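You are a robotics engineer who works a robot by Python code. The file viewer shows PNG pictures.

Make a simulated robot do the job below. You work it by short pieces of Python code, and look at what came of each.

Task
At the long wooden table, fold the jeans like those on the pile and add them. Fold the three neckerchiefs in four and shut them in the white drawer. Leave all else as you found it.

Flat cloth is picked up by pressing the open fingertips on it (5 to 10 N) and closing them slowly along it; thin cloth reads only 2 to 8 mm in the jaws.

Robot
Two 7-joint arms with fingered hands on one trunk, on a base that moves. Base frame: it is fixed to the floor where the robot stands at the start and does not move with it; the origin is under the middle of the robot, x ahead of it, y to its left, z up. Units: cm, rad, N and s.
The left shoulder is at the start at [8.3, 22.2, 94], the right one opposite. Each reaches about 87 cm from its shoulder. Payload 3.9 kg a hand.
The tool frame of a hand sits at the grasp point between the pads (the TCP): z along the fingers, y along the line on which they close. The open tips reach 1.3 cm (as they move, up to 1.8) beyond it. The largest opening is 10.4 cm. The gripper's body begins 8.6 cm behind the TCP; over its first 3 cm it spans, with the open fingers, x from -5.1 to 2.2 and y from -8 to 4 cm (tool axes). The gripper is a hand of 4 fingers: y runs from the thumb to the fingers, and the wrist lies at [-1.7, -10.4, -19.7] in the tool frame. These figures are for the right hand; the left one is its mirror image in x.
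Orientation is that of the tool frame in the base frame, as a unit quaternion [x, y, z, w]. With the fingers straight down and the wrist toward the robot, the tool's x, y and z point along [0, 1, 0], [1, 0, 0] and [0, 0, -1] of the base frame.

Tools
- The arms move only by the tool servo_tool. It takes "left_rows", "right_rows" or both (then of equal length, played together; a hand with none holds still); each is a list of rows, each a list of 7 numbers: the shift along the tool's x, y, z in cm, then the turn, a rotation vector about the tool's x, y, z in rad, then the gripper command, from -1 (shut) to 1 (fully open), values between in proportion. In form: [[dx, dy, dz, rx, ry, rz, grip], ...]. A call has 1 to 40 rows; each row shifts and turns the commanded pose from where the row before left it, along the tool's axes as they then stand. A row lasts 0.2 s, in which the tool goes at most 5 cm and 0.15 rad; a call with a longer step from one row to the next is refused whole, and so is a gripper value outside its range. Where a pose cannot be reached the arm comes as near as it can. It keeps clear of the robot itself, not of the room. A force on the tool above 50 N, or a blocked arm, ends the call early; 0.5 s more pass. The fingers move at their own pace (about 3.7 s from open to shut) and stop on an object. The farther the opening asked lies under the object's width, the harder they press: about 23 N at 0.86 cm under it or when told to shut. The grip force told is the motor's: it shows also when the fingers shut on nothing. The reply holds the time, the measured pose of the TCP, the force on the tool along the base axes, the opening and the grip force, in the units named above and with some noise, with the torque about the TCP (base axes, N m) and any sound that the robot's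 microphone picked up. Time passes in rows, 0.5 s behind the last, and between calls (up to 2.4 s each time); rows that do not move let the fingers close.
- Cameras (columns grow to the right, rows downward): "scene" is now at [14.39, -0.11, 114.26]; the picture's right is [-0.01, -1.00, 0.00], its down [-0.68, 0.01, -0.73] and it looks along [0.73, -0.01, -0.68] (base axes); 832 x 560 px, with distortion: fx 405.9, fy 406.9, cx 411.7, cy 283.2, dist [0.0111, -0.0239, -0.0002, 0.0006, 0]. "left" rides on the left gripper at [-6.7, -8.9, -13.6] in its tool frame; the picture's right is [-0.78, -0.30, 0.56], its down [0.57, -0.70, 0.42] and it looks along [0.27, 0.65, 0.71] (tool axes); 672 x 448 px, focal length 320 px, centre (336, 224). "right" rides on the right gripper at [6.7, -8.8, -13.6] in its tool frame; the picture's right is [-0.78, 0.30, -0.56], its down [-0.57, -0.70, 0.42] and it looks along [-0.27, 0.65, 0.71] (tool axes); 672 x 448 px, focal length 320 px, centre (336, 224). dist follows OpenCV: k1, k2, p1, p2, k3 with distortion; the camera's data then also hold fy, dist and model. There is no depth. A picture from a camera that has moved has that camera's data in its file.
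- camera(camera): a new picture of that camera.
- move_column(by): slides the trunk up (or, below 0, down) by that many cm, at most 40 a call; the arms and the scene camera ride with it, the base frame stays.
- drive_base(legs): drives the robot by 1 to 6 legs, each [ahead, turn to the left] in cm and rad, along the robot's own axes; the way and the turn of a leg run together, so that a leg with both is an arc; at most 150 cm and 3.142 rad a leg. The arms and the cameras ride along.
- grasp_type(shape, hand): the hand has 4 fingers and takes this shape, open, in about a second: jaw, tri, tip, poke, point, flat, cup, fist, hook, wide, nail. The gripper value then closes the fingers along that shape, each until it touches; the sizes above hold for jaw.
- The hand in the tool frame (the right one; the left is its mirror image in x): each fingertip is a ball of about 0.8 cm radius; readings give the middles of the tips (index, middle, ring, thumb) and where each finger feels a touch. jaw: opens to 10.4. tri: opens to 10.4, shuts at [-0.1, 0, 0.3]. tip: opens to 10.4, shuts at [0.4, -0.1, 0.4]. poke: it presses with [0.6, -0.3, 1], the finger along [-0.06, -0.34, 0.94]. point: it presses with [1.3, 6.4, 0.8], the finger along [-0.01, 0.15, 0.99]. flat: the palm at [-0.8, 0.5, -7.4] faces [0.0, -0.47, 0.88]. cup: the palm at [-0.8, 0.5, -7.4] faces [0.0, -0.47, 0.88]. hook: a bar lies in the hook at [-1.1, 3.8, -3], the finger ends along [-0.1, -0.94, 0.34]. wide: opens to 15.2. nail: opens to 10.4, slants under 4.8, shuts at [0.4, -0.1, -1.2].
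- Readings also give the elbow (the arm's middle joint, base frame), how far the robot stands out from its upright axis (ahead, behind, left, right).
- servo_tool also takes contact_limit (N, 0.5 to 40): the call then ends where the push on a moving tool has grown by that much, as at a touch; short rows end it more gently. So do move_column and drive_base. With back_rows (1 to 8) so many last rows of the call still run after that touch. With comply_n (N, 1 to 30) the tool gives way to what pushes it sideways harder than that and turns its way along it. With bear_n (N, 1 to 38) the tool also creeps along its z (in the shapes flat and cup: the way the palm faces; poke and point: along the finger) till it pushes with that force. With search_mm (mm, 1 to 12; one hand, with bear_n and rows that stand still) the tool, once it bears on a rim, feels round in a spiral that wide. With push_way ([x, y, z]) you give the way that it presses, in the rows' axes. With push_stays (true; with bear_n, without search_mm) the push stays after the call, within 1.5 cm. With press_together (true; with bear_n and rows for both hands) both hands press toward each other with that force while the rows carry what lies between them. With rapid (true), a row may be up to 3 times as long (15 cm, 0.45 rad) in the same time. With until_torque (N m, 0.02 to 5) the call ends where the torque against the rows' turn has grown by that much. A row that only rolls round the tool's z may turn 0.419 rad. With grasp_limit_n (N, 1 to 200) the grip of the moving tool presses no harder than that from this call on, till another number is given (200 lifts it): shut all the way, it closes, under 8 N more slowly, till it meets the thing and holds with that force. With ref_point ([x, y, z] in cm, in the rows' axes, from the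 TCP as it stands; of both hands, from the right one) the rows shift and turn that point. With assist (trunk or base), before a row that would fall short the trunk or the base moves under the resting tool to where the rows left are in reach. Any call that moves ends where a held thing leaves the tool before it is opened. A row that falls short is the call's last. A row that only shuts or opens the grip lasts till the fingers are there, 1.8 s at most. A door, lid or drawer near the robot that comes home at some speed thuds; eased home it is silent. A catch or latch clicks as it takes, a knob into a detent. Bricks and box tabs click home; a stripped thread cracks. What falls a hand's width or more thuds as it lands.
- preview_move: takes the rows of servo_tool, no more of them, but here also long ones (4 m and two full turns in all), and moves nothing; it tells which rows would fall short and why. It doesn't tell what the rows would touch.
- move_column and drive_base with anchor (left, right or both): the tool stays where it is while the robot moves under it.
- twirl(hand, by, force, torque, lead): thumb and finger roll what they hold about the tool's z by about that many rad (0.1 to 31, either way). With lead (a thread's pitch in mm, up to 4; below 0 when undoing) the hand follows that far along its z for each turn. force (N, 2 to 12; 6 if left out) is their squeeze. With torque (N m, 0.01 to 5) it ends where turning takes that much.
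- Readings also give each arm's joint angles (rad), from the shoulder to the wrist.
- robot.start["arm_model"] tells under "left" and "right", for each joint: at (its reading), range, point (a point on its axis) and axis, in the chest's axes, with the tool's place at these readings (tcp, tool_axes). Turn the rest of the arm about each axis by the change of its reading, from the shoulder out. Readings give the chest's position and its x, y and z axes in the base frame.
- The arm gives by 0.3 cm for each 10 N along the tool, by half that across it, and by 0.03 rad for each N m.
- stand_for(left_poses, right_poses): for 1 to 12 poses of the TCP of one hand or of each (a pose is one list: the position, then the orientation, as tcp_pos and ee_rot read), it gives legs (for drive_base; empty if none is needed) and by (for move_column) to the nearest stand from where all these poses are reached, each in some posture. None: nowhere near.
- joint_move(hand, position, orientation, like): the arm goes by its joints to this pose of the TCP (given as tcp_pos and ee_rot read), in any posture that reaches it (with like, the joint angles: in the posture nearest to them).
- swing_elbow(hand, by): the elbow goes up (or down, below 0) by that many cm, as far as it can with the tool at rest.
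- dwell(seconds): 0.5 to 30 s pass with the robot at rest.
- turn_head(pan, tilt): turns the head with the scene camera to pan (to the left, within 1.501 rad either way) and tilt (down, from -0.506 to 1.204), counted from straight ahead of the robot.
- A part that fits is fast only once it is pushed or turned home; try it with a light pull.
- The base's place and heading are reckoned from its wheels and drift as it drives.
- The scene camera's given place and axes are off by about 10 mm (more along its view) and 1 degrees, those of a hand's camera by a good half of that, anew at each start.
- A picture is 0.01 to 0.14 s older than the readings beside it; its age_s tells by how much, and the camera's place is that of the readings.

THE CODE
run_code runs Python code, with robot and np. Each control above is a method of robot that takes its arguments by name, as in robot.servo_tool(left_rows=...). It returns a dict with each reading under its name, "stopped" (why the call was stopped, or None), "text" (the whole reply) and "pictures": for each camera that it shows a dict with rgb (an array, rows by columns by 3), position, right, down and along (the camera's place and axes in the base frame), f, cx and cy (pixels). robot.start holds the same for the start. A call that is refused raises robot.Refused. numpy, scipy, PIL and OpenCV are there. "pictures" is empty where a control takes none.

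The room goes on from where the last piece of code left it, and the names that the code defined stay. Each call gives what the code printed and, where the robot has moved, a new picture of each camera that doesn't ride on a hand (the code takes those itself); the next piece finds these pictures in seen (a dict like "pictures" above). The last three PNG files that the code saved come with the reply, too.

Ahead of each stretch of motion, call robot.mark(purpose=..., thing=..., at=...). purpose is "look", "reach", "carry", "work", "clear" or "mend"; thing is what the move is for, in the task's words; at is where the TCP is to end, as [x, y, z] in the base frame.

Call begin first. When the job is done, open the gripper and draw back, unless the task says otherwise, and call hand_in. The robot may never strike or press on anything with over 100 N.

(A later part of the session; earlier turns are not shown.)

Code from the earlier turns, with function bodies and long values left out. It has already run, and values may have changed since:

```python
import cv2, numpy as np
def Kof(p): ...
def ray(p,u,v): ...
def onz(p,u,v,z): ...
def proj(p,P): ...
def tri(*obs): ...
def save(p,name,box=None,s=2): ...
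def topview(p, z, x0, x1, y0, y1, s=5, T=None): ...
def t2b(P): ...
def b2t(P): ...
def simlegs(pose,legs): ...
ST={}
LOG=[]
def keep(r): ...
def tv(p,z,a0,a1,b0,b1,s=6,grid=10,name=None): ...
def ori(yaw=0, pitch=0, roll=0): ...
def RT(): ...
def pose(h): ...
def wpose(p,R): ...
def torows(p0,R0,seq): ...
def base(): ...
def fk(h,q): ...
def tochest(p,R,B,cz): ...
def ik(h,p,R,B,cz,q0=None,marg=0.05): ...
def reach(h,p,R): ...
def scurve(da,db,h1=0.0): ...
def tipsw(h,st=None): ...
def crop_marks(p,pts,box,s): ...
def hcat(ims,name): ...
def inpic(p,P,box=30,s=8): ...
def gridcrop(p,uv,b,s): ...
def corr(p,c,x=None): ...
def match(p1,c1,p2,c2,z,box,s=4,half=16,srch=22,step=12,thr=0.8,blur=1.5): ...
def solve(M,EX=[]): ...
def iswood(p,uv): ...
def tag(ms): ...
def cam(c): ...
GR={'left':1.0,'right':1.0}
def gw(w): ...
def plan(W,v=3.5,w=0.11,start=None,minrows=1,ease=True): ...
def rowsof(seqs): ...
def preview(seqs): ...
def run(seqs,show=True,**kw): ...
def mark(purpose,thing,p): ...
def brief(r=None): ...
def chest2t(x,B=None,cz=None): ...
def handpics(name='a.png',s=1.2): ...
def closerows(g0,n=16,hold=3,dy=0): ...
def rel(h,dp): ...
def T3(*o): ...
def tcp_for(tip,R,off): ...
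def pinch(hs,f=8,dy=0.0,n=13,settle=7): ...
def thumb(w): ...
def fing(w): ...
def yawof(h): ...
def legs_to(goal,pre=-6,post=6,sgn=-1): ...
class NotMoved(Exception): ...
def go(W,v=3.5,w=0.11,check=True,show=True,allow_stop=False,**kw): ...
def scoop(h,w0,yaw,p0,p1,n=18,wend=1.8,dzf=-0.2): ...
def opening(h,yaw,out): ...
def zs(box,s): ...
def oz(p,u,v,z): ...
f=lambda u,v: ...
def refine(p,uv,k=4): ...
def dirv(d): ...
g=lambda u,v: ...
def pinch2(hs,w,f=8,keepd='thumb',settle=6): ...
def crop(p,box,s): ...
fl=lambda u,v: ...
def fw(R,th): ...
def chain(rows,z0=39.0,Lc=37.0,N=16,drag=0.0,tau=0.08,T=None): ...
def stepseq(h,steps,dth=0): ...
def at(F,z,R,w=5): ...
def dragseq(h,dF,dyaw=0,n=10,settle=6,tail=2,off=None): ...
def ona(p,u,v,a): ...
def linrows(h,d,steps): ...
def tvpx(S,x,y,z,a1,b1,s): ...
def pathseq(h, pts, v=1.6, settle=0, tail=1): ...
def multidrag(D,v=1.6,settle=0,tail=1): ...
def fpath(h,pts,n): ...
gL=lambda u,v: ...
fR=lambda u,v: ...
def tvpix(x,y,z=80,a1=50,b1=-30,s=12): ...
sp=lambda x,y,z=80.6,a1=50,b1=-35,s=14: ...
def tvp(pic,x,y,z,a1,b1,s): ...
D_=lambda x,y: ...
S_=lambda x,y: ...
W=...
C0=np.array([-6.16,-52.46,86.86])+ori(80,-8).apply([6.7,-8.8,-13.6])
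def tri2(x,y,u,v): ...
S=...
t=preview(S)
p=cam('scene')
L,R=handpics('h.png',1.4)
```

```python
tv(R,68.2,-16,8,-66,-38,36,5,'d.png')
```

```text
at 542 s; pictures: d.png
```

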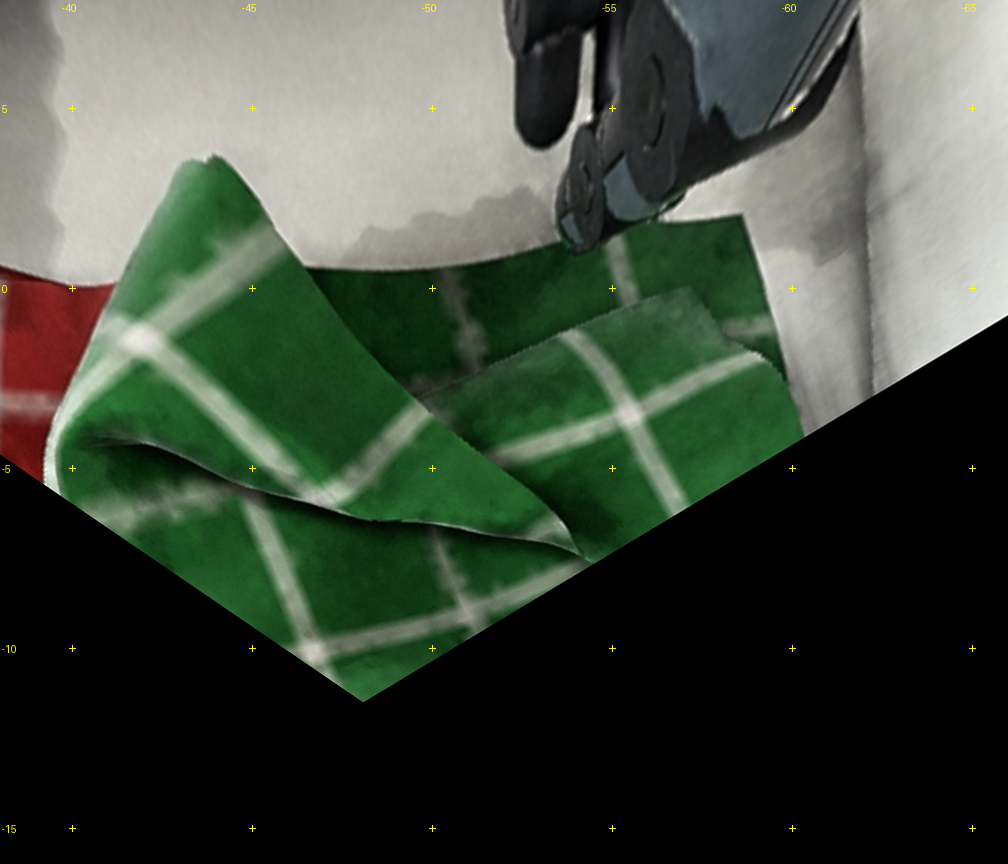

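```python
Rs=ori(14,0)
S={'right':fpath('right',[((-1.5,-55,71.5),ori(13,6),1.2),((-5.1,-56,70.6),Rs,1.6),((-5.2,-56,68.4),None,None)],[3,3,3])}
t=preview(S); print(t); assert 'fall short' not in t
mark('mend','green neckerchief',S['right'][-1][0])
r=run(S)
S={'right':fpath('right',[((None,None,None),None,None),((1.1,-54.5,None),None,10.4)],[5,17])}
S['right']+=[S['right'][-1]]
mark('mend','green neckerchief',S['right'][-1][0])
r=run(S,bear_n=6)
print(np.round([b2t(x) for x in tipsw('right')],2))
p=cam('scene'); L,R=handpics('h.png',1.4); tv(R,68.0,-20,8,-66,-38,36,5,'d.png')
```

```text
every row is in reach
t 544.6 stopped None base [-44.55 -60.45   0.02] cz 121.06
  left [ 12.53 -37.95  87.94] F [-0.2  0.2  0.3] w 4.4 gf 0.1 elb [-26. -20. 101.] q [ 0.34  0.74 -0.52  1.95  0.46 -1.36  0.72]
  right [ -6.65 -56.41  68.71] F [ 0.5 -0.2 -0.4] w 1.7 gf 0.0 elb [-32. -91.  94.] q [ 0.12  0.39 -1.23  1.73 -0.38 -1.11  1.22]
  > right joints allow a turn about the tool's z of: [1.047, -1.396]
  > stops so far: 1
t 549.7 stopped None base [-44.55 -60.45   0.02] cz 121.06
  left [ 12.49 -37.95  87.97] F [-0.3  0.1  0.1] w 4.4 gf 0.0 elb [-26. -20. 101.] q [ 0.34  0.74 -0.52  1.95  0.46 -1.36  0.72]
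  right [ -4.64 -55.8   67.78] F [ 1.3 -0.   5.2] w 10.12 gf 0.2 elb [-31. -90.  93.] q [ 0.15  0.35 -1.21  1.64 -0.37 -1.06  1.23]
  > right joints allow a turn about the tool's z of: [0.873, -1.396]
  > stops so far: 1
[[  0.84 -53.27  67.65]
 [  1.88 -55.4   67.52]
 [  2.04 -57.72  67.79]
 [-10.42 -57.2   67.6 ]]
at 550 s; pictures: scene, h.png, d.png
```

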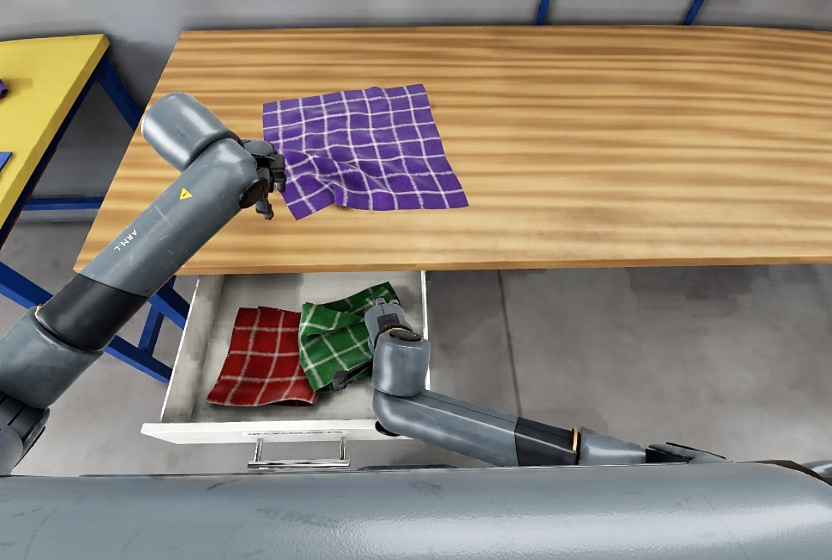

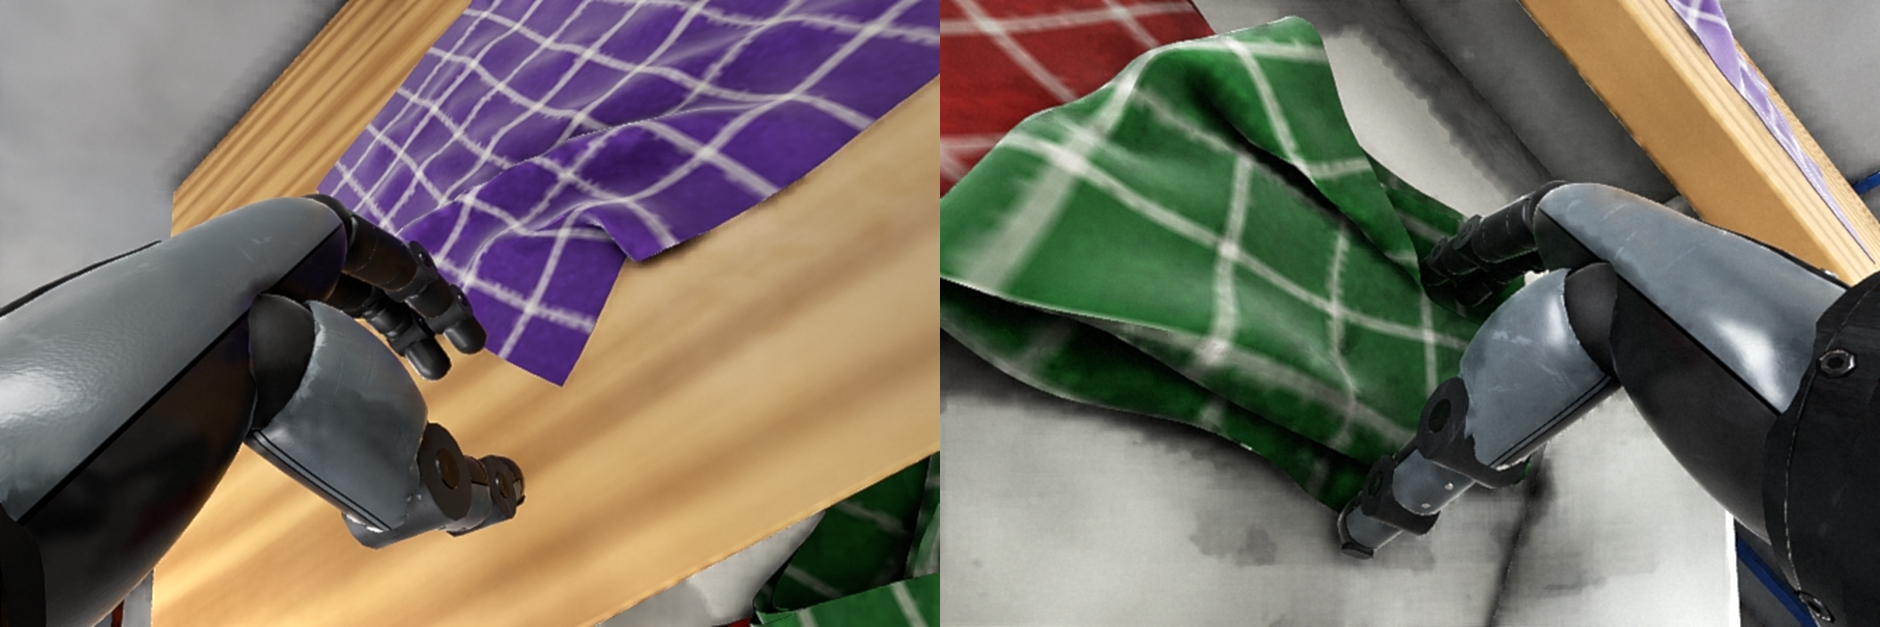

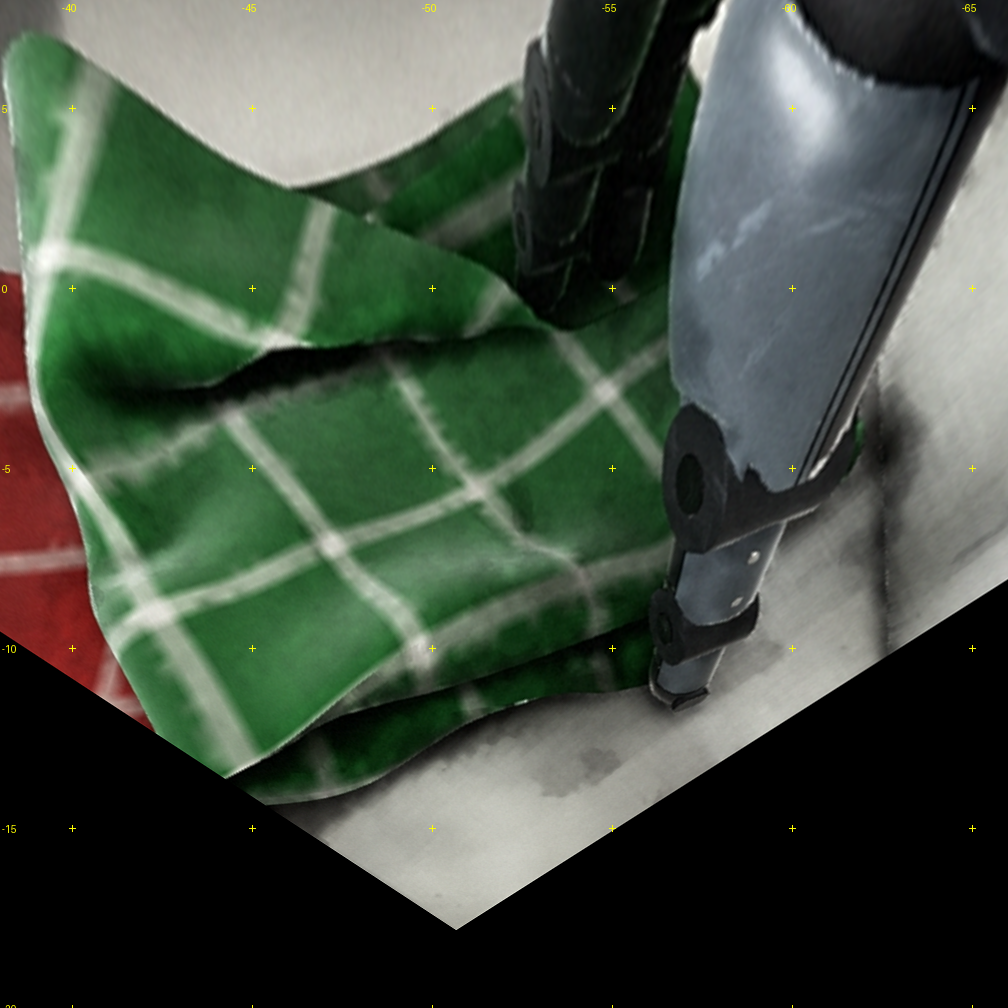

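```python
print(LOG[-1][:2500])
for i in (-2,):
    print([l for l in LOG[i].split('\n') if 'right_torque' in l or 'right_contact' in l])
print(RT().inv().apply(ST['right_torque']))
save(p,'s.png',(190,260,450,440),4)
import re
for t in LOG:
    m=[l for l in t.split('\n') if 'touch' in l.lower() or 'feel' in l.lower()]
    if m: last=m
print(last)
```

```text
time: 549.7
left_tcp_pos: [73.54, 2.98, 87.97]
left_ee_rot: [0.545, 0.837, -0.037, -0.023]
left_contact_force: [-0.3, 0.0, 0.1]
left_torque: [0.0, -0.02, 0.01]
left_gripper_width: 4.4
left_finger_force: 0.0
left_shape: jaw
left_fingertips: [[-0.89, 2.91, 0.45], [1.12, 2.94, 0.37], [3.27, 3.03, 0.0], [0.04, -3.09, 0.33]]
left_joint angles: [0.337, 0.74, -0.517, 1.948, 0.464, -1.358, 0.724]
left_elbow: [30.8, 3.49, 101.07]
right_tcp_pos: [65.1, -20.28, 67.78]
right_ee_rot: [0.442, 0.897, 0.006, 0.005]
right_contact_force: [1.2, 0.5, 5.2]
right_torque: [0.17, -0.27, 0.04]
right_gripper_width: 10.12
right_finger_force: 0.2
right_shape: jaw
right_fingertips: [[1.17, 5.92, 0.22], [-1.15, 6.43, 0.36], [-3.44, 6.04, 0.09], [0.01, -5.95, 0.09]]
right_joint angles: [0.15, 0.349, -1.213, 1.642, -0.372, -1.065, 1.225]
right_elbow: [54.7, -61.98, 93.39]
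right joints allow a turn about the tool's z of: [0.873, -1.396]
trunk travel left (down, up): [-66.4, 27.6]
robot x, y, heading: [30.49, -40.68, 0.44]
stands out: [64.0, 24.0, 48.0, 36.0]
chest position: [30.63, -40.75, 121.06]
chest axes: [[0.9049, 0.4257, 0.0003], [-0.4257, 0.9049, 0.0], [-0.0003, -0.0001, 1.0]]
head pan, tilt: [-0.002, 1.049]
stops so far: 1
['right_contact_force: [0.6, 0.0, -0.4]', 'right_torque: [0.02, 0.07, 0.03]']
[ 0.05 -0.32  0.04]
['left_touch: [-, [1.18, 4.65, -0.01], -, -]']
at 550 s; pictures: s.png
```

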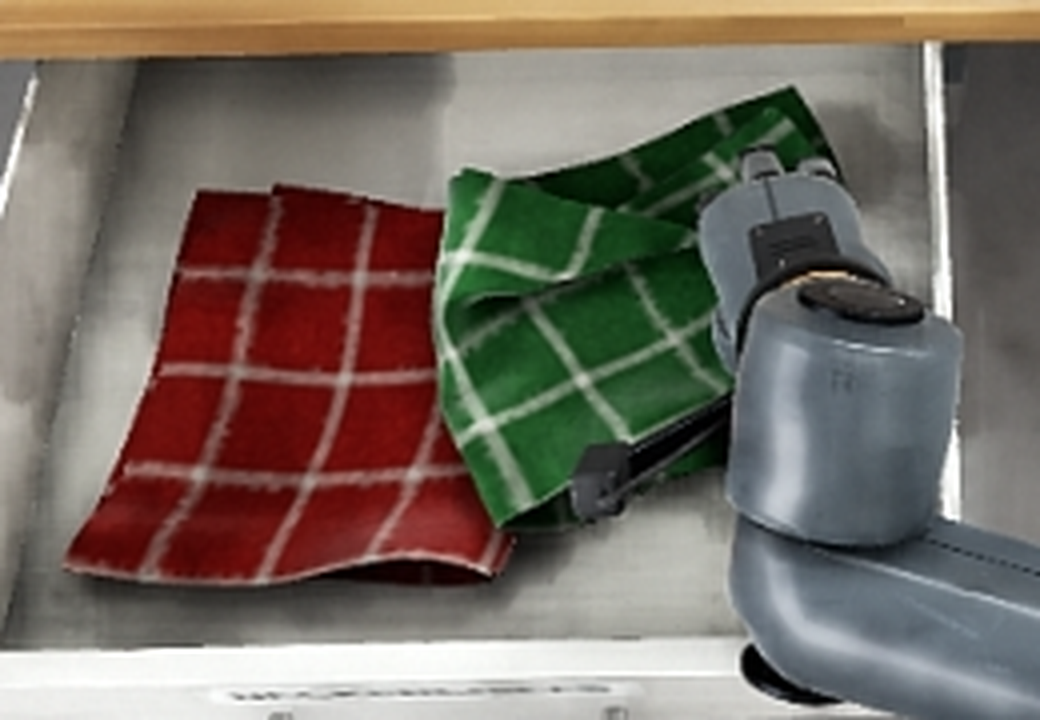

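```python
def lever(h,tau0=(0.02,0.05,0.02),F0=(0.4,-0.2,-0.4)):
    tq=RT().inv().apply(np.array(ST[h+'_torque']))-np.array(tau0); F=RT().inv().apply(np.array(ST[h+'_contact_force']))-np.array(F0)
    return dict(F=np.round(F,1),tau=np.round(tq,2),da=round(float(-tq[1]/F[2]*100),1),db=round(float(tq[0]/F[2]*100),1))
GR['right']=gw(10.2)
S={'right':fpath('right',[((None,None,None),ori(13,-9),8.8),((None,None,None),ori(11,-12),2.4),((None,None,None),ori(10,10),1.8)],[3,12,4])}
t=preview(S); print(t); assert 'fall short' not in t
mark('mend','green neckerchief',S['right'][-1][0])
r=run(S); print(lever('right'))
r=keep(robot.servo_tool(right_rows=[[0,0,0,0,0,0,GR['right']]]*4,bear_n=8,push_stays=True)); brief(); print(lever('right'))
print(np.round([b2t(x) for x in tipsw('right')],2))
p=cam('scene'); L,R=handpics('h.png',1.4); tv(R,67.8,-16,10,-66,-38,36,5,'d.png')
```

```text
every row is in reach
t 554.2 stopped None base [-44.55 -60.46   0.02] cz 121.07
  left [ 12.43 -37.98  88.02] F [-0.5 -0.1  0.1] w 4.4 gf 0.0 elb [-26. -20. 101.] q [ 0.34  0.74 -0.52  1.95  0.47 -1.36  0.72]
  right [ -0.65 -54.62  67.78] F [-0.4 -1.7 11.7] w 1.7 gf 3.5 elb [-30. -88.  93.] q [ 0.18  0.29 -1.2   1.49 -0.56 -0.98  1.4 ]
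  > right joints allow a turn about the tool's z of: [0.873, -3.665]
  > stops so far: 1
{'F': array([-0.8, -1.5, 12.1]), 'tau': array([0.03, 0.09, 0.05]), 'da': -0.8, 'db': 0.3}
t 555.2 stopped None base [-44.55 -60.45   0.02] cz 121.06
  left [ 12.47 -37.94  87.98] F [-0.4 -0.2  0.1] w 4.4 gf 0.1 elb [-26. -20. 101.] q [ 0.34  0.74 -0.52  1.95  0.47 -1.36  0.72]
  right [ -0.63 -54.63  67.87] F [1.9 0.3 9.2] w 1.5 gf 0.3 elb [-30. -88.  93.] q [ 0.18  0.29 -1.2   1.5  -0.56 -0.98  1.4 ]
  > left_mean force: [-0.35, -0.21, 0.1]
  > right_mean force: [1.36, 0.74, 9.68]
  > right_still pressing with: 8
  > right joints allow a turn about the tool's z of: [0.873, -3.665]
  > stops so far: 1
{'F': array([1.5, 0.5, 9.6]), 'tau': array([0.02, 0.04, 0.02]), 'da': -0.4, 'db': 0.2}
[[  0.52 -53.64  67.77]
 [  1.14 -55.42  67.73]
 [  0.94 -57.34  67.94]
 [ -1.36 -54.67  67.76]]
at 555 s; pictures: scene, h.png, d.png
```

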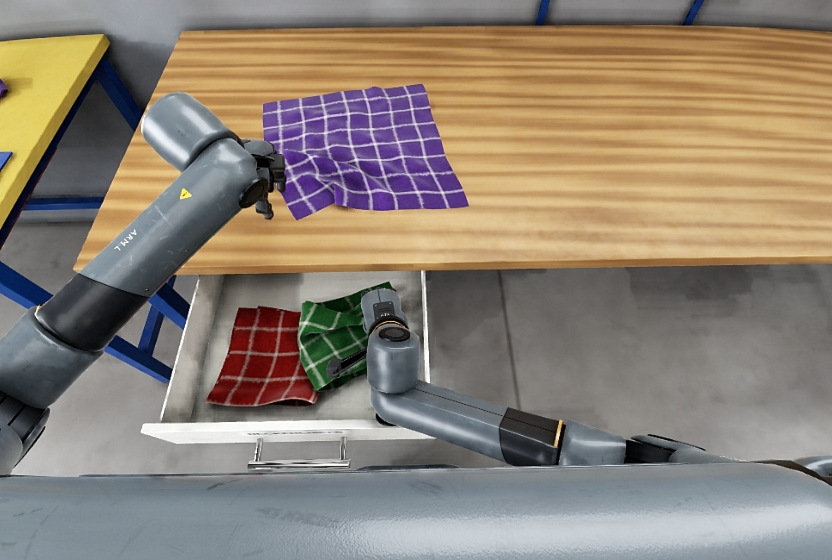

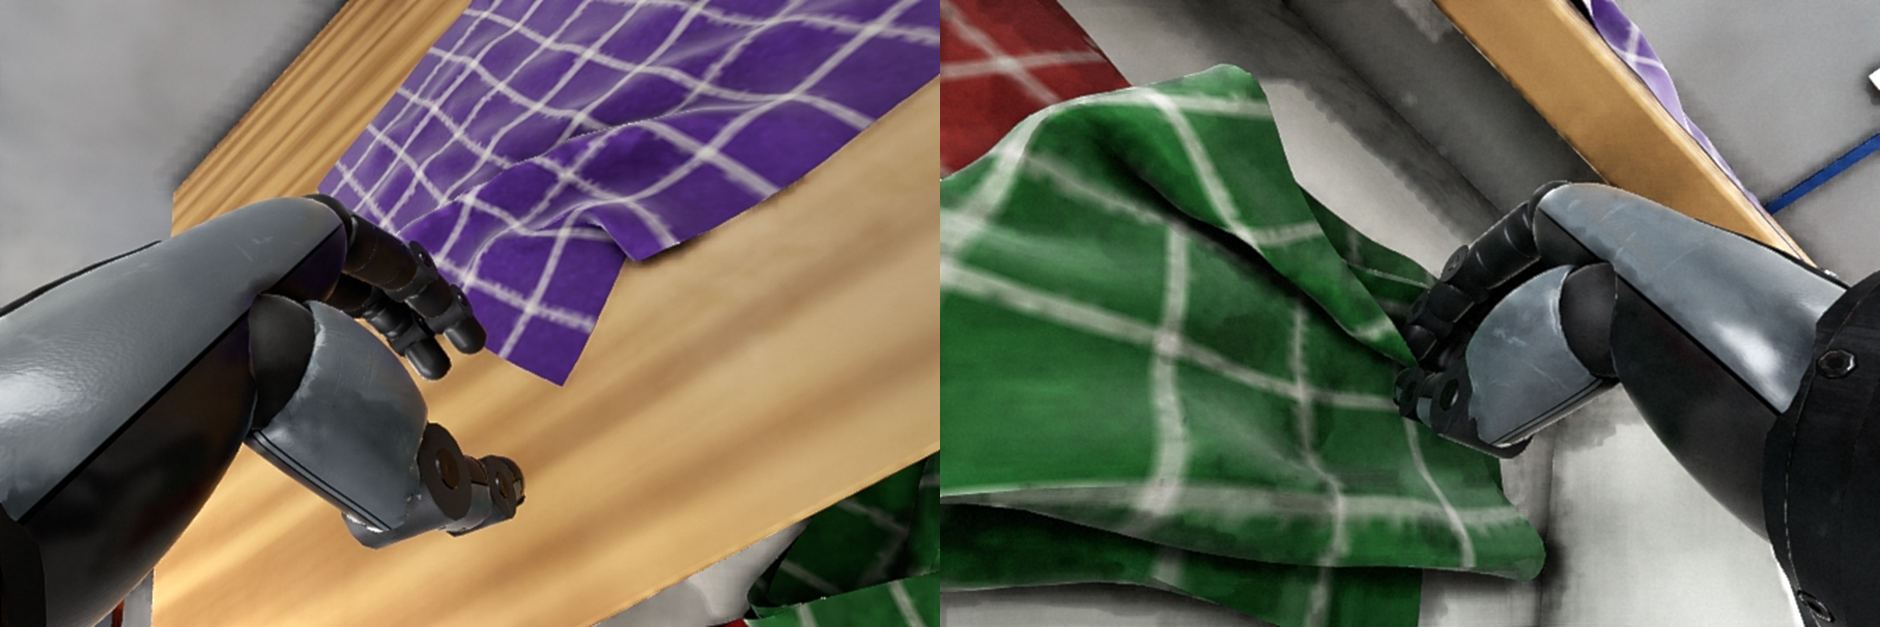

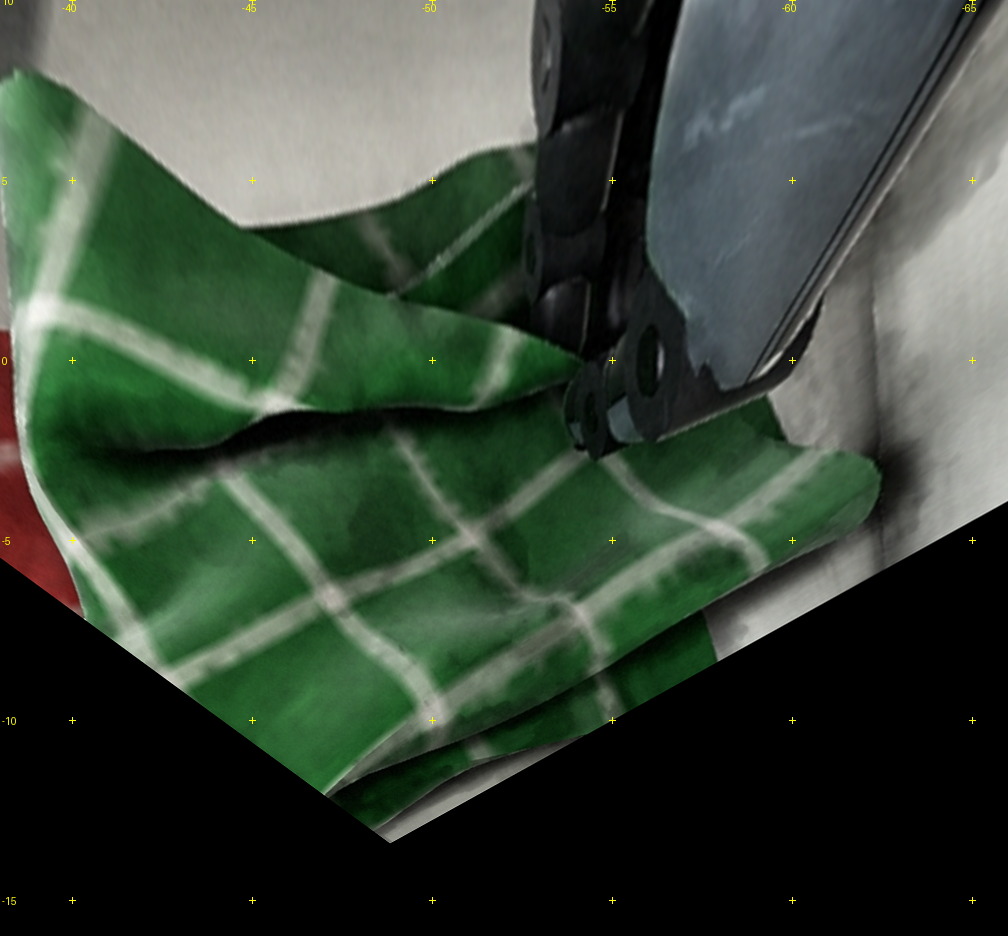

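```python
def spread(h,w0,w1,yaw,dlt,dF,n):
    p0,R0=pose(h); F=p0+R0.apply(fing(w0)); zt=(p0+R0.apply(thumb(w0)))[2]; s=[]
    for i in range(1,n+1):
        t=i/n; w=w0+(w1-w0)*t; pt=np.degrees(np.arcsin((dlt+0.11+0.01*w)/(w+1.63))); Rr=ori(yaw,pt)
        q=F+np.array([dF[0],dF[1],0])*t-Rr.apply(fing(w)); q[2]=zt-Rr.apply(thumb(w))[2]; s.append((q,Rr,gw(w)))
    return s+[s[-1]]
S={'right':spread('right',1.8,6.5,10,0.55,(0.5,0),10)}
mark('mend','green neckerchief',S['right'][-1][0])
r=run(S,bear_n=8,push_stays=True); print(lever('right'))
print(np.round([b2t(x) for x in tipsw('right')],2))
p=cam('scene'); L,R=handpics('h.png',1.4); tv(R,67.8,-16,10,-66,-38,36,5,'d.png')
```

```text
t 557.9 stopped None base [-44.55 -60.46   0.02] cz 121.07
  left [ 12.46 -37.95  88.  ] F [-0.4 -0.2  0. ] w 4.4 gf 0.1 elb [-26. -20. 101.] q [ 0.34  0.74 -0.52  1.95  0.47 -1.36  0.72]
  right [ -2.62 -54.99  68.29] F [-1.3 -0.1 10.3] w 6.62 gf 8.5 elb [-31. -88.  93.] q [ 0.16  0.3  -1.19  1.58 -0.44 -1.06  1.29]
  > right_still pressing with: 8
  > right joints allow a turn about the tool's z of: [0.873, -3.665]
  > stops so far: 1
{'F': array([-1.7,  0.1, 10.7]), 'tau': array([-0.11,  0.57, -0.03]), 'da': -5.3, 'db': -1.0}
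[[  0.75 -53.39  68.16]
 [  1.29 -55.43  68.16]
 [  1.49 -57.61  68.4 ]
 [ -7.14 -55.78  67.63]]
at 558 s; pictures: scene, h.png, d.png
```

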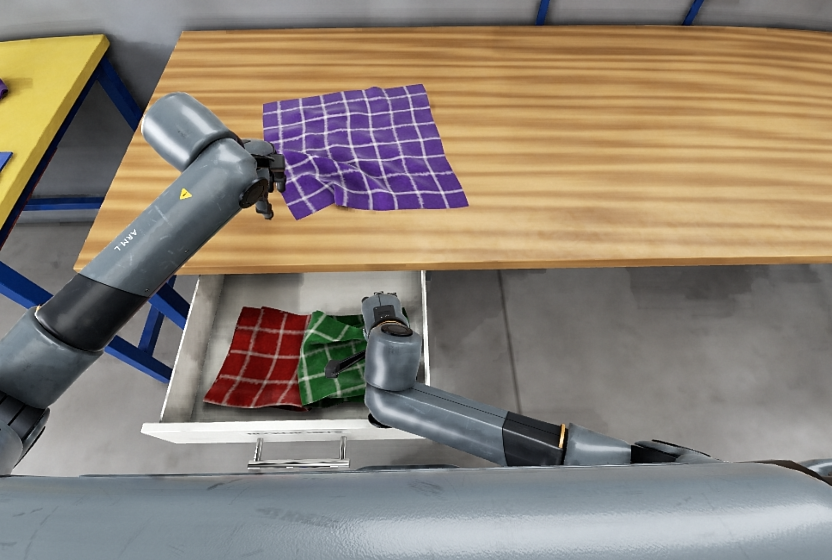

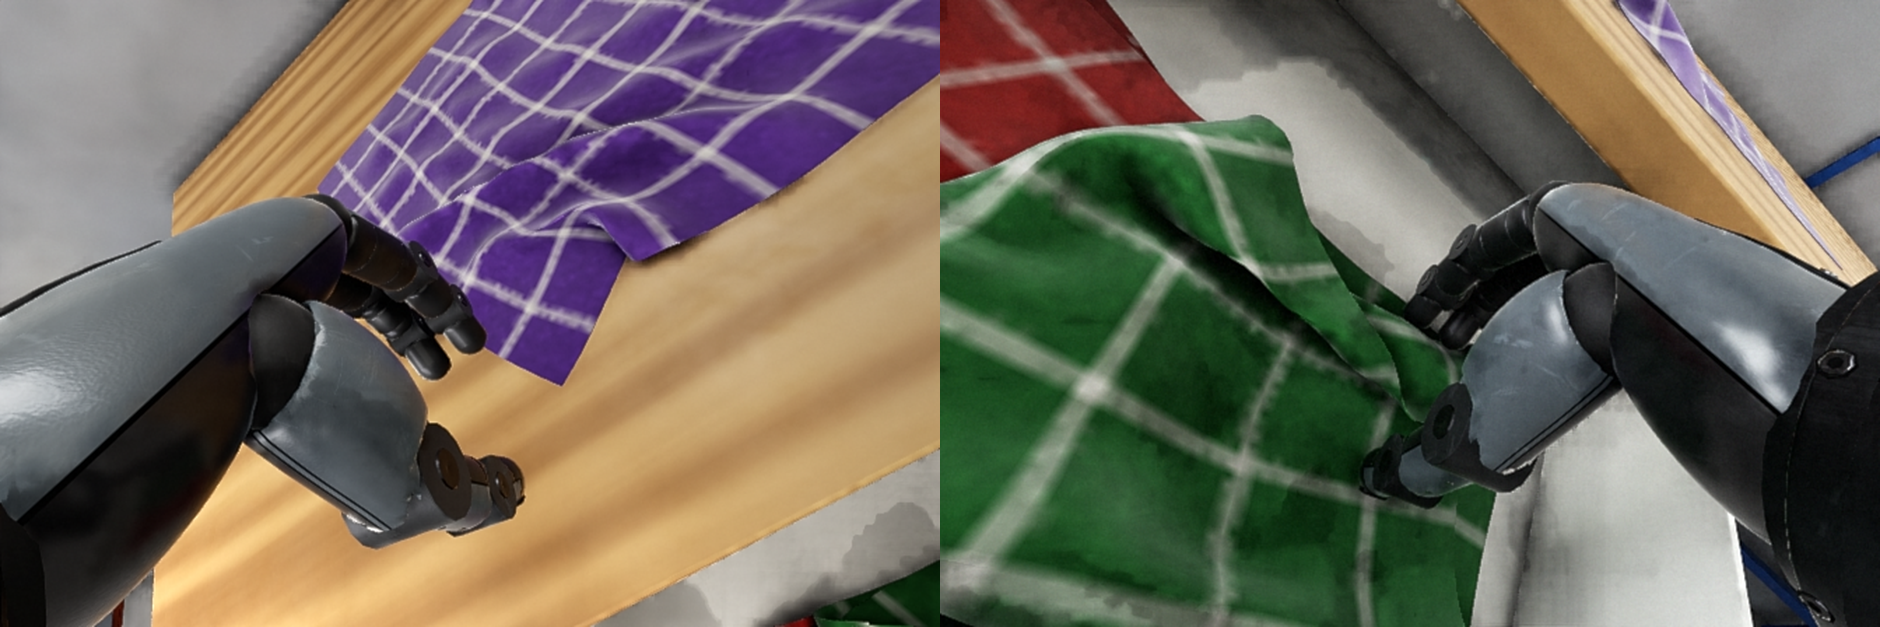

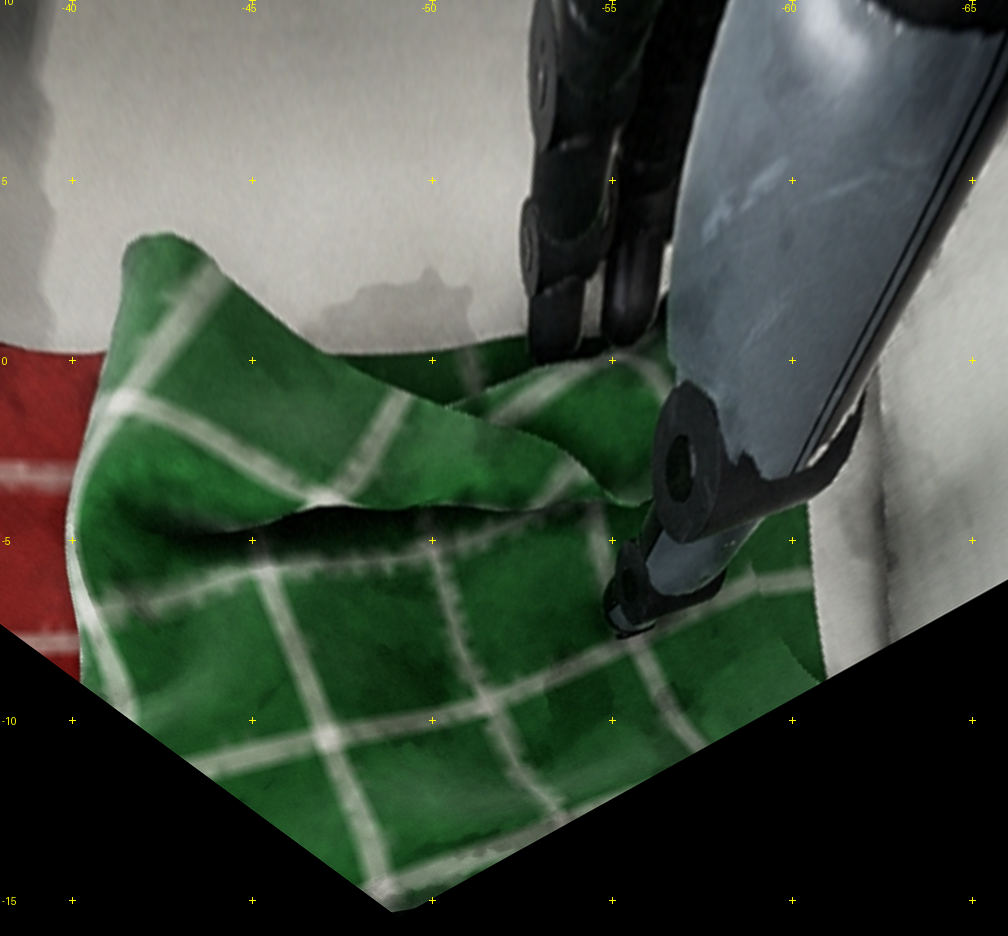

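```python
def tpath(h,pts,n,yaw):
    """thumb stays; pts = list of (w, dlt)"""
    p0,R0=pose(h); w0=(GR[h]+1)*5.2; Tq=p0+R0.apply(thumb(w0)); d0=(R0.apply(fing(w0))-R0.apply(thumb(w0)))[2]; s=[]
    for (w1,d1),k in zip(pts,n):
        for i in range(1,k+1):
            t=i/k; w=w0+(w1-w0)*t; dl=d0+(d1-d0)*t
            Rr=ori(yaw,np.degrees(np.arcsin((dl+0.11+0.01*w)/(w+1.63)))); s.append((Tq-Rr.apply(thumb(w)),Rr,gw(w)))
        w0,d0=w1,d1
    return s
S={'right':tpath('right',[(5.6,1.5),(3.3,1.25),(3.0,0.2)],[2,5,3],10)}
S['right']+=[S['right'][-1]]*2
t=preview(S); print(t); assert 'fall short' not in t
mark('mend','green neckerchief',S['right'][-1][0])
r=run(S); print(lever('right'))
print(np.round([b2t(x) for x in tipsw('right')],2))
p=cam('scene'); L,R=handpics('h.png',1.4); tv(R,67.8,-16,10,-66,-38,36,5,'d.png')
```

```text
every row is in reach
t 561.7 stopped None base [-44.55 -60.45   0.02] cz 121.07
  left [ 12.52 -37.96  87.97] F [-0.5  0.   0.3] w 4.4 gf 0.0 elb [-26. -20. 101.] q [ 0.34  0.74 -0.52  1.95  0.46 -1.36  0.72]
  right [ -4.17 -55.36  68.2 ] F [2.1 0.5 8.4] w 3.02 gf 0.1 elb [-32. -89.  93.] q [ 0.1   0.31 -1.2   1.6  -0.52 -1.06  1.31]
  > left_mean force: [-0.51, -0.12, 0.28]
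  > right_mean force: [1.62, 0.91, 7.43]
  > right joints allow a turn about the tool's z of: [0.873, -1.92]
  > stops so far: 1
{'F': array([1.7, 0.7, 8.8]), 'tau': array([-0.05,  0.18, -0.02]), 'da': -2.1, 'db': -0.6}
[[ -2.02 -54.06  67.88]
 [ -1.69 -56.03  68.01]
 [ -1.43 -58.01  68.43]
 [ -6.41 -55.76  67.79]]
at 562 s; pictures: scene, h.png, d.png
```

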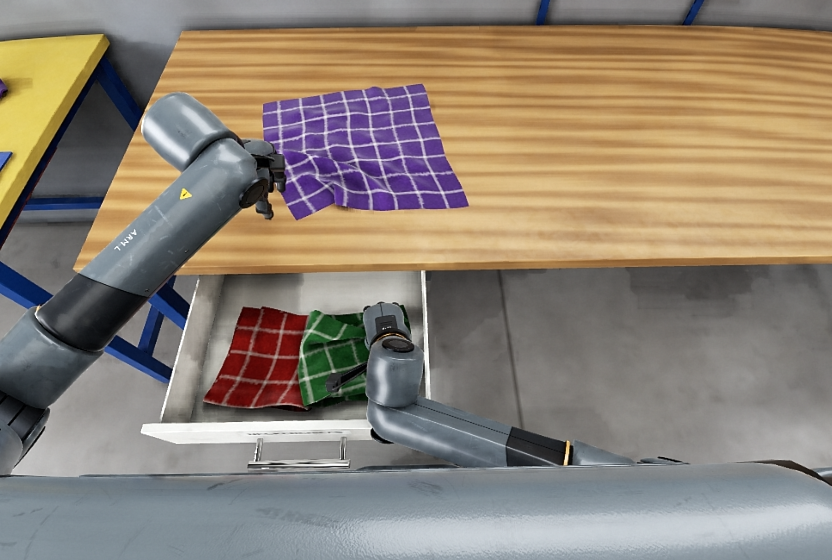

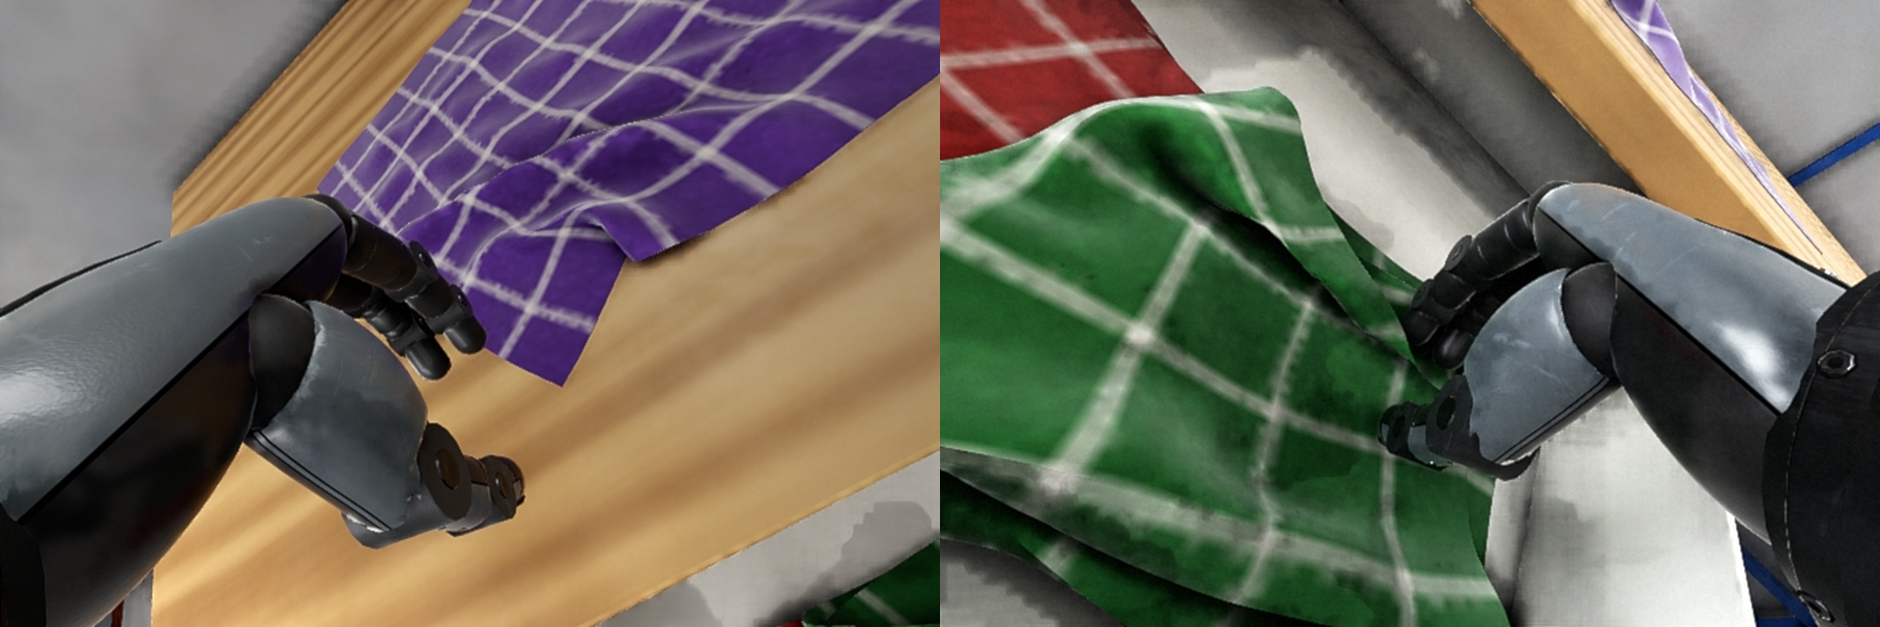

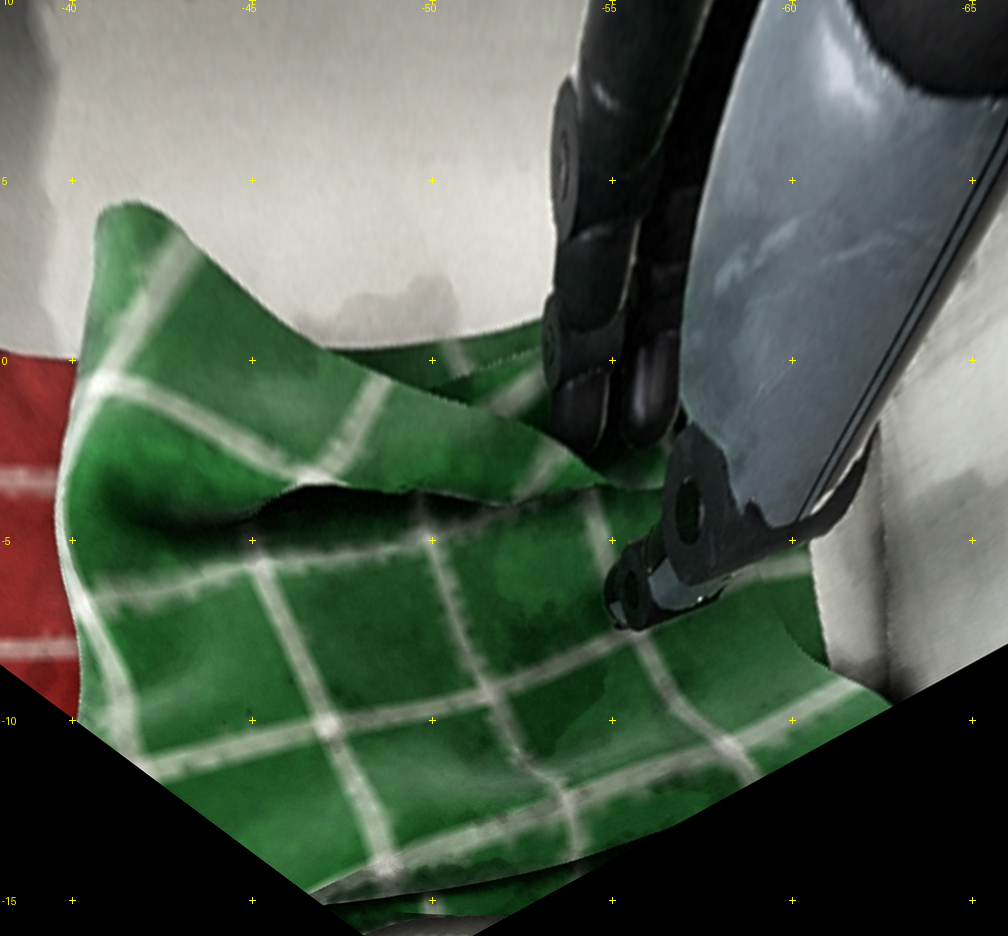

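```python
s=tpath('right',[(3.1,-0.12),(7.0,-0.05)],[2,8],10); s+=[s[-1]]*2
mark('mend','green neckerchief',s[-1][0])
r=run({'right':s},bear_n=10,push_stays=True); print(lever('right'))
print(np.round([b2t(x) for x in tipsw('right')],2))
p=cam('scene'); L,R=handpics('h.png',1.4); tv(R,67.8,-16,10,-66,-38,36,5,'d.png')
```

```text
t 564.7 stopped None base [-44.55 -60.46   0.02] cz 121.07
  left [ 12.47 -37.97  87.99] F [-0.6  0.1  0.3] w 4.4 gf 0.0 elb [-26. -20. 101.] q [ 0.34  0.74 -0.52  1.95  0.46 -1.36  0.72]
  right [ -2.28 -54.92  68.04] F [-0.5 -0.7 11.7] w 4.72 gf 3.8 elb [-31. -87.  93.] q [ 0.16  0.27 -1.15  1.57 -0.36 -1.08  1.21]
  > left_mean force: [-0.52, -0.15, 0.25]
  > right_mean force: [-0.54, -1.03, 11.76]
  > right_still pressing with: 10
  > right joints allow a turn about the tool's z of: [0.698, -1.396]
  > stops so far: 1
{'F': array([-0.9, -0.5, 12.1]), 'tau': array([0.01, 0.13, 0.03]), 'da': -1.1, 'db': 0.1}
[[  0.41 -53.43  67.64]
 [  1.52 -55.41  67.67]
 [  1.33 -57.47  67.98]
 [ -5.08 -55.39  67.81]]
at 565 s; pictures: scene, h.png, d.png
```

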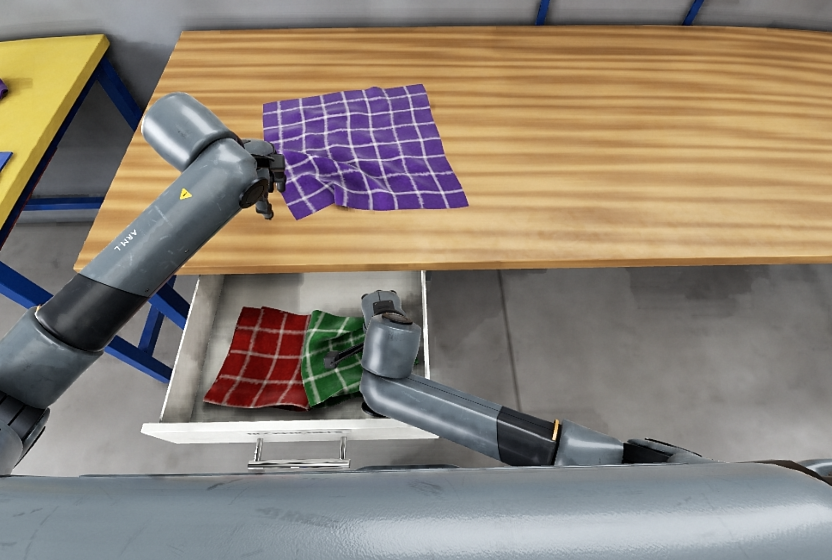

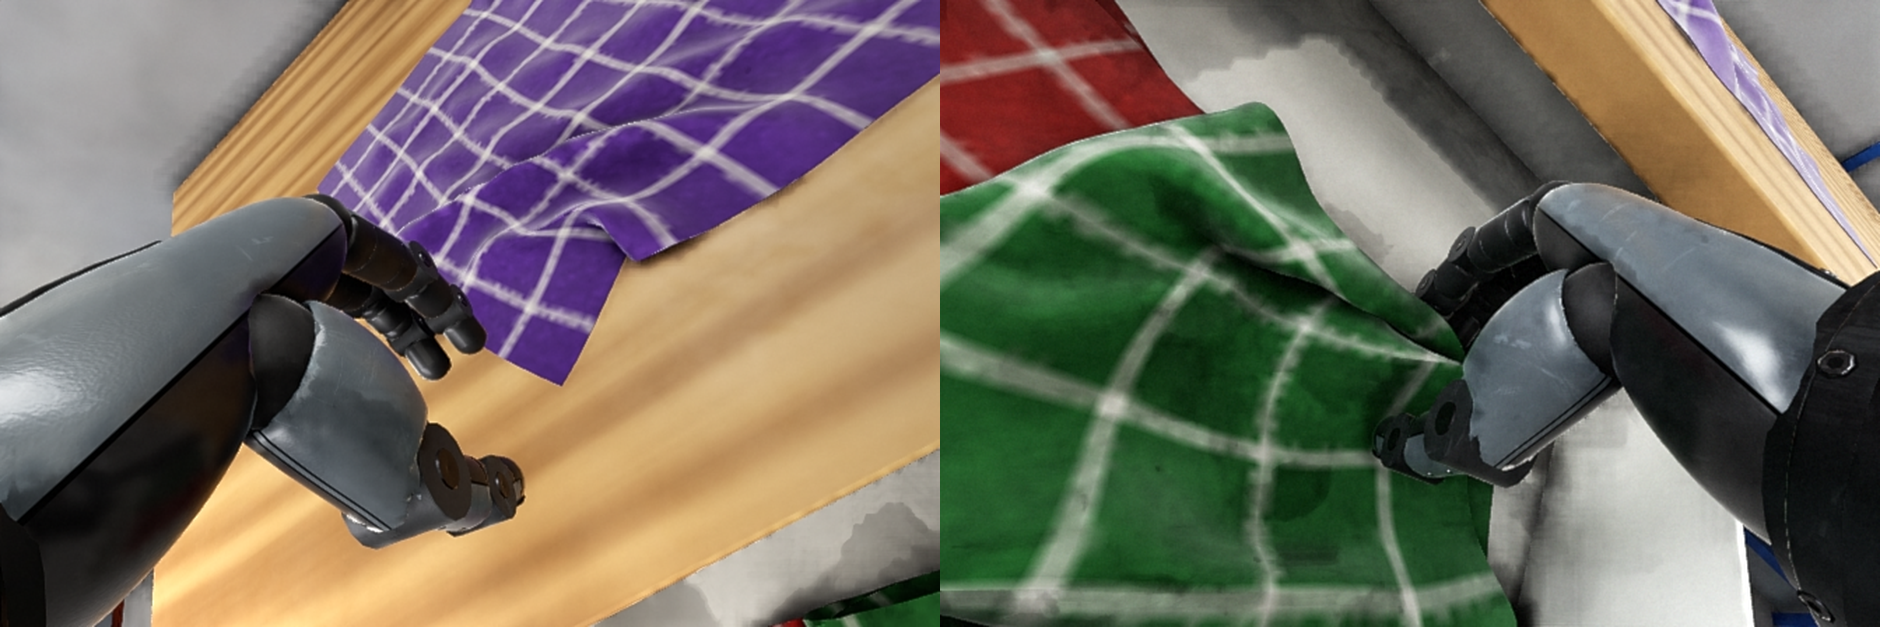

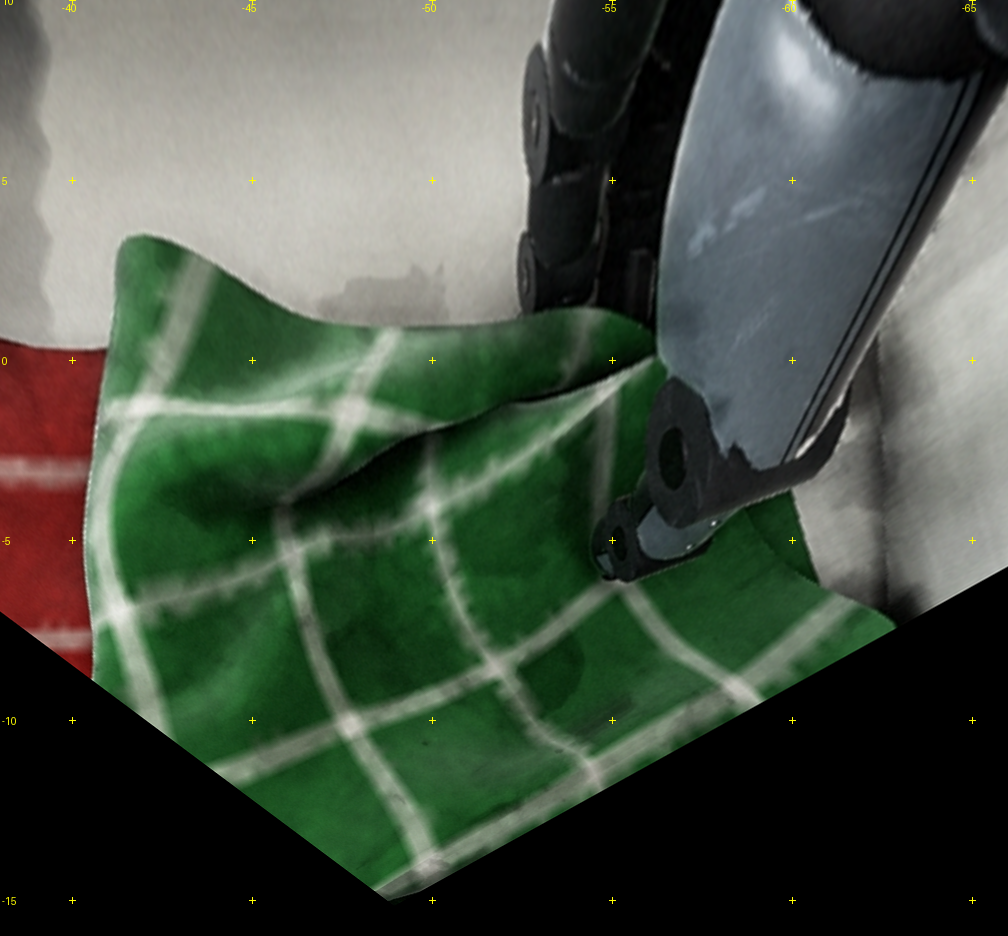

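```python
GR['right']=gw(4.9)
s=tpath('right',[(5.2,1.2),(8.2,3.6)],[2,5],10); s+=[s[-1]]*1
t=preview({'right':s}); print(t); assert 'fall short' not in t
mark('mend','green neckerchief',s[-1][0])
r=run({'right':s}); print(lever('right'))
print(np.round([b2t(x) for x in tipsw('right')],2))
p=cam('scene'); L,R=handpics('h.png',1.4); tv(R,67.8,-16,10,-66,-38,36,5,'d.png')
```

```text
every row is in reach
t 567.9 stopped stopped in row 7 (right hand): the arm was blocked (forearm on something outside); the commanded pose is now the measured one base [-44.54 -60.45   0.02] cz 121.06
  left [ 12.55 -38.02  88.03] F [-0.3 -0.1 -0.2] w 4.4 gf 0.0 elb [-26. -20. 101.] q [ 0.34  0.74 -0.52  1.95  0.47 -1.36  0.73]
  right [ -1.65 -54.33  70.94] F [ 0.5 -0.3 -0.4] w 8.0 gf 0.1 elb [-33. -89.  93.] q [ 0.09  0.31 -1.19  1.56 -0.84 -0.97  1.51]
  > right joints allow a turn about the tool's z of: [0.873, -3.491]
  > the right forearm leant on something, up to 53 N
  > hardest press of base, trunk or arm so far: 53 N
  > stops so far: 2
  > stopped in row 7 (right hand): the arm was blocked (forearm on something outside); the commanded pose is now the measured one
{'F': array([ 0.1, -0.1,  0. ]), 'tau': array([ 0.01, -0.02,  0.02]), 'da': 3.1476200022067624e+16, 'db': 9614915697250224.0}
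[[  2.88 -52.44  72.15]
 [  3.13 -54.65  72.12]
 [  3.49 -56.94  72.49]
 [ -6.17 -55.06  69.  ]]
at 568 s; hardest press of base, trunk or arm so far: 53 N; pictures: scene, h.png, d.png
```

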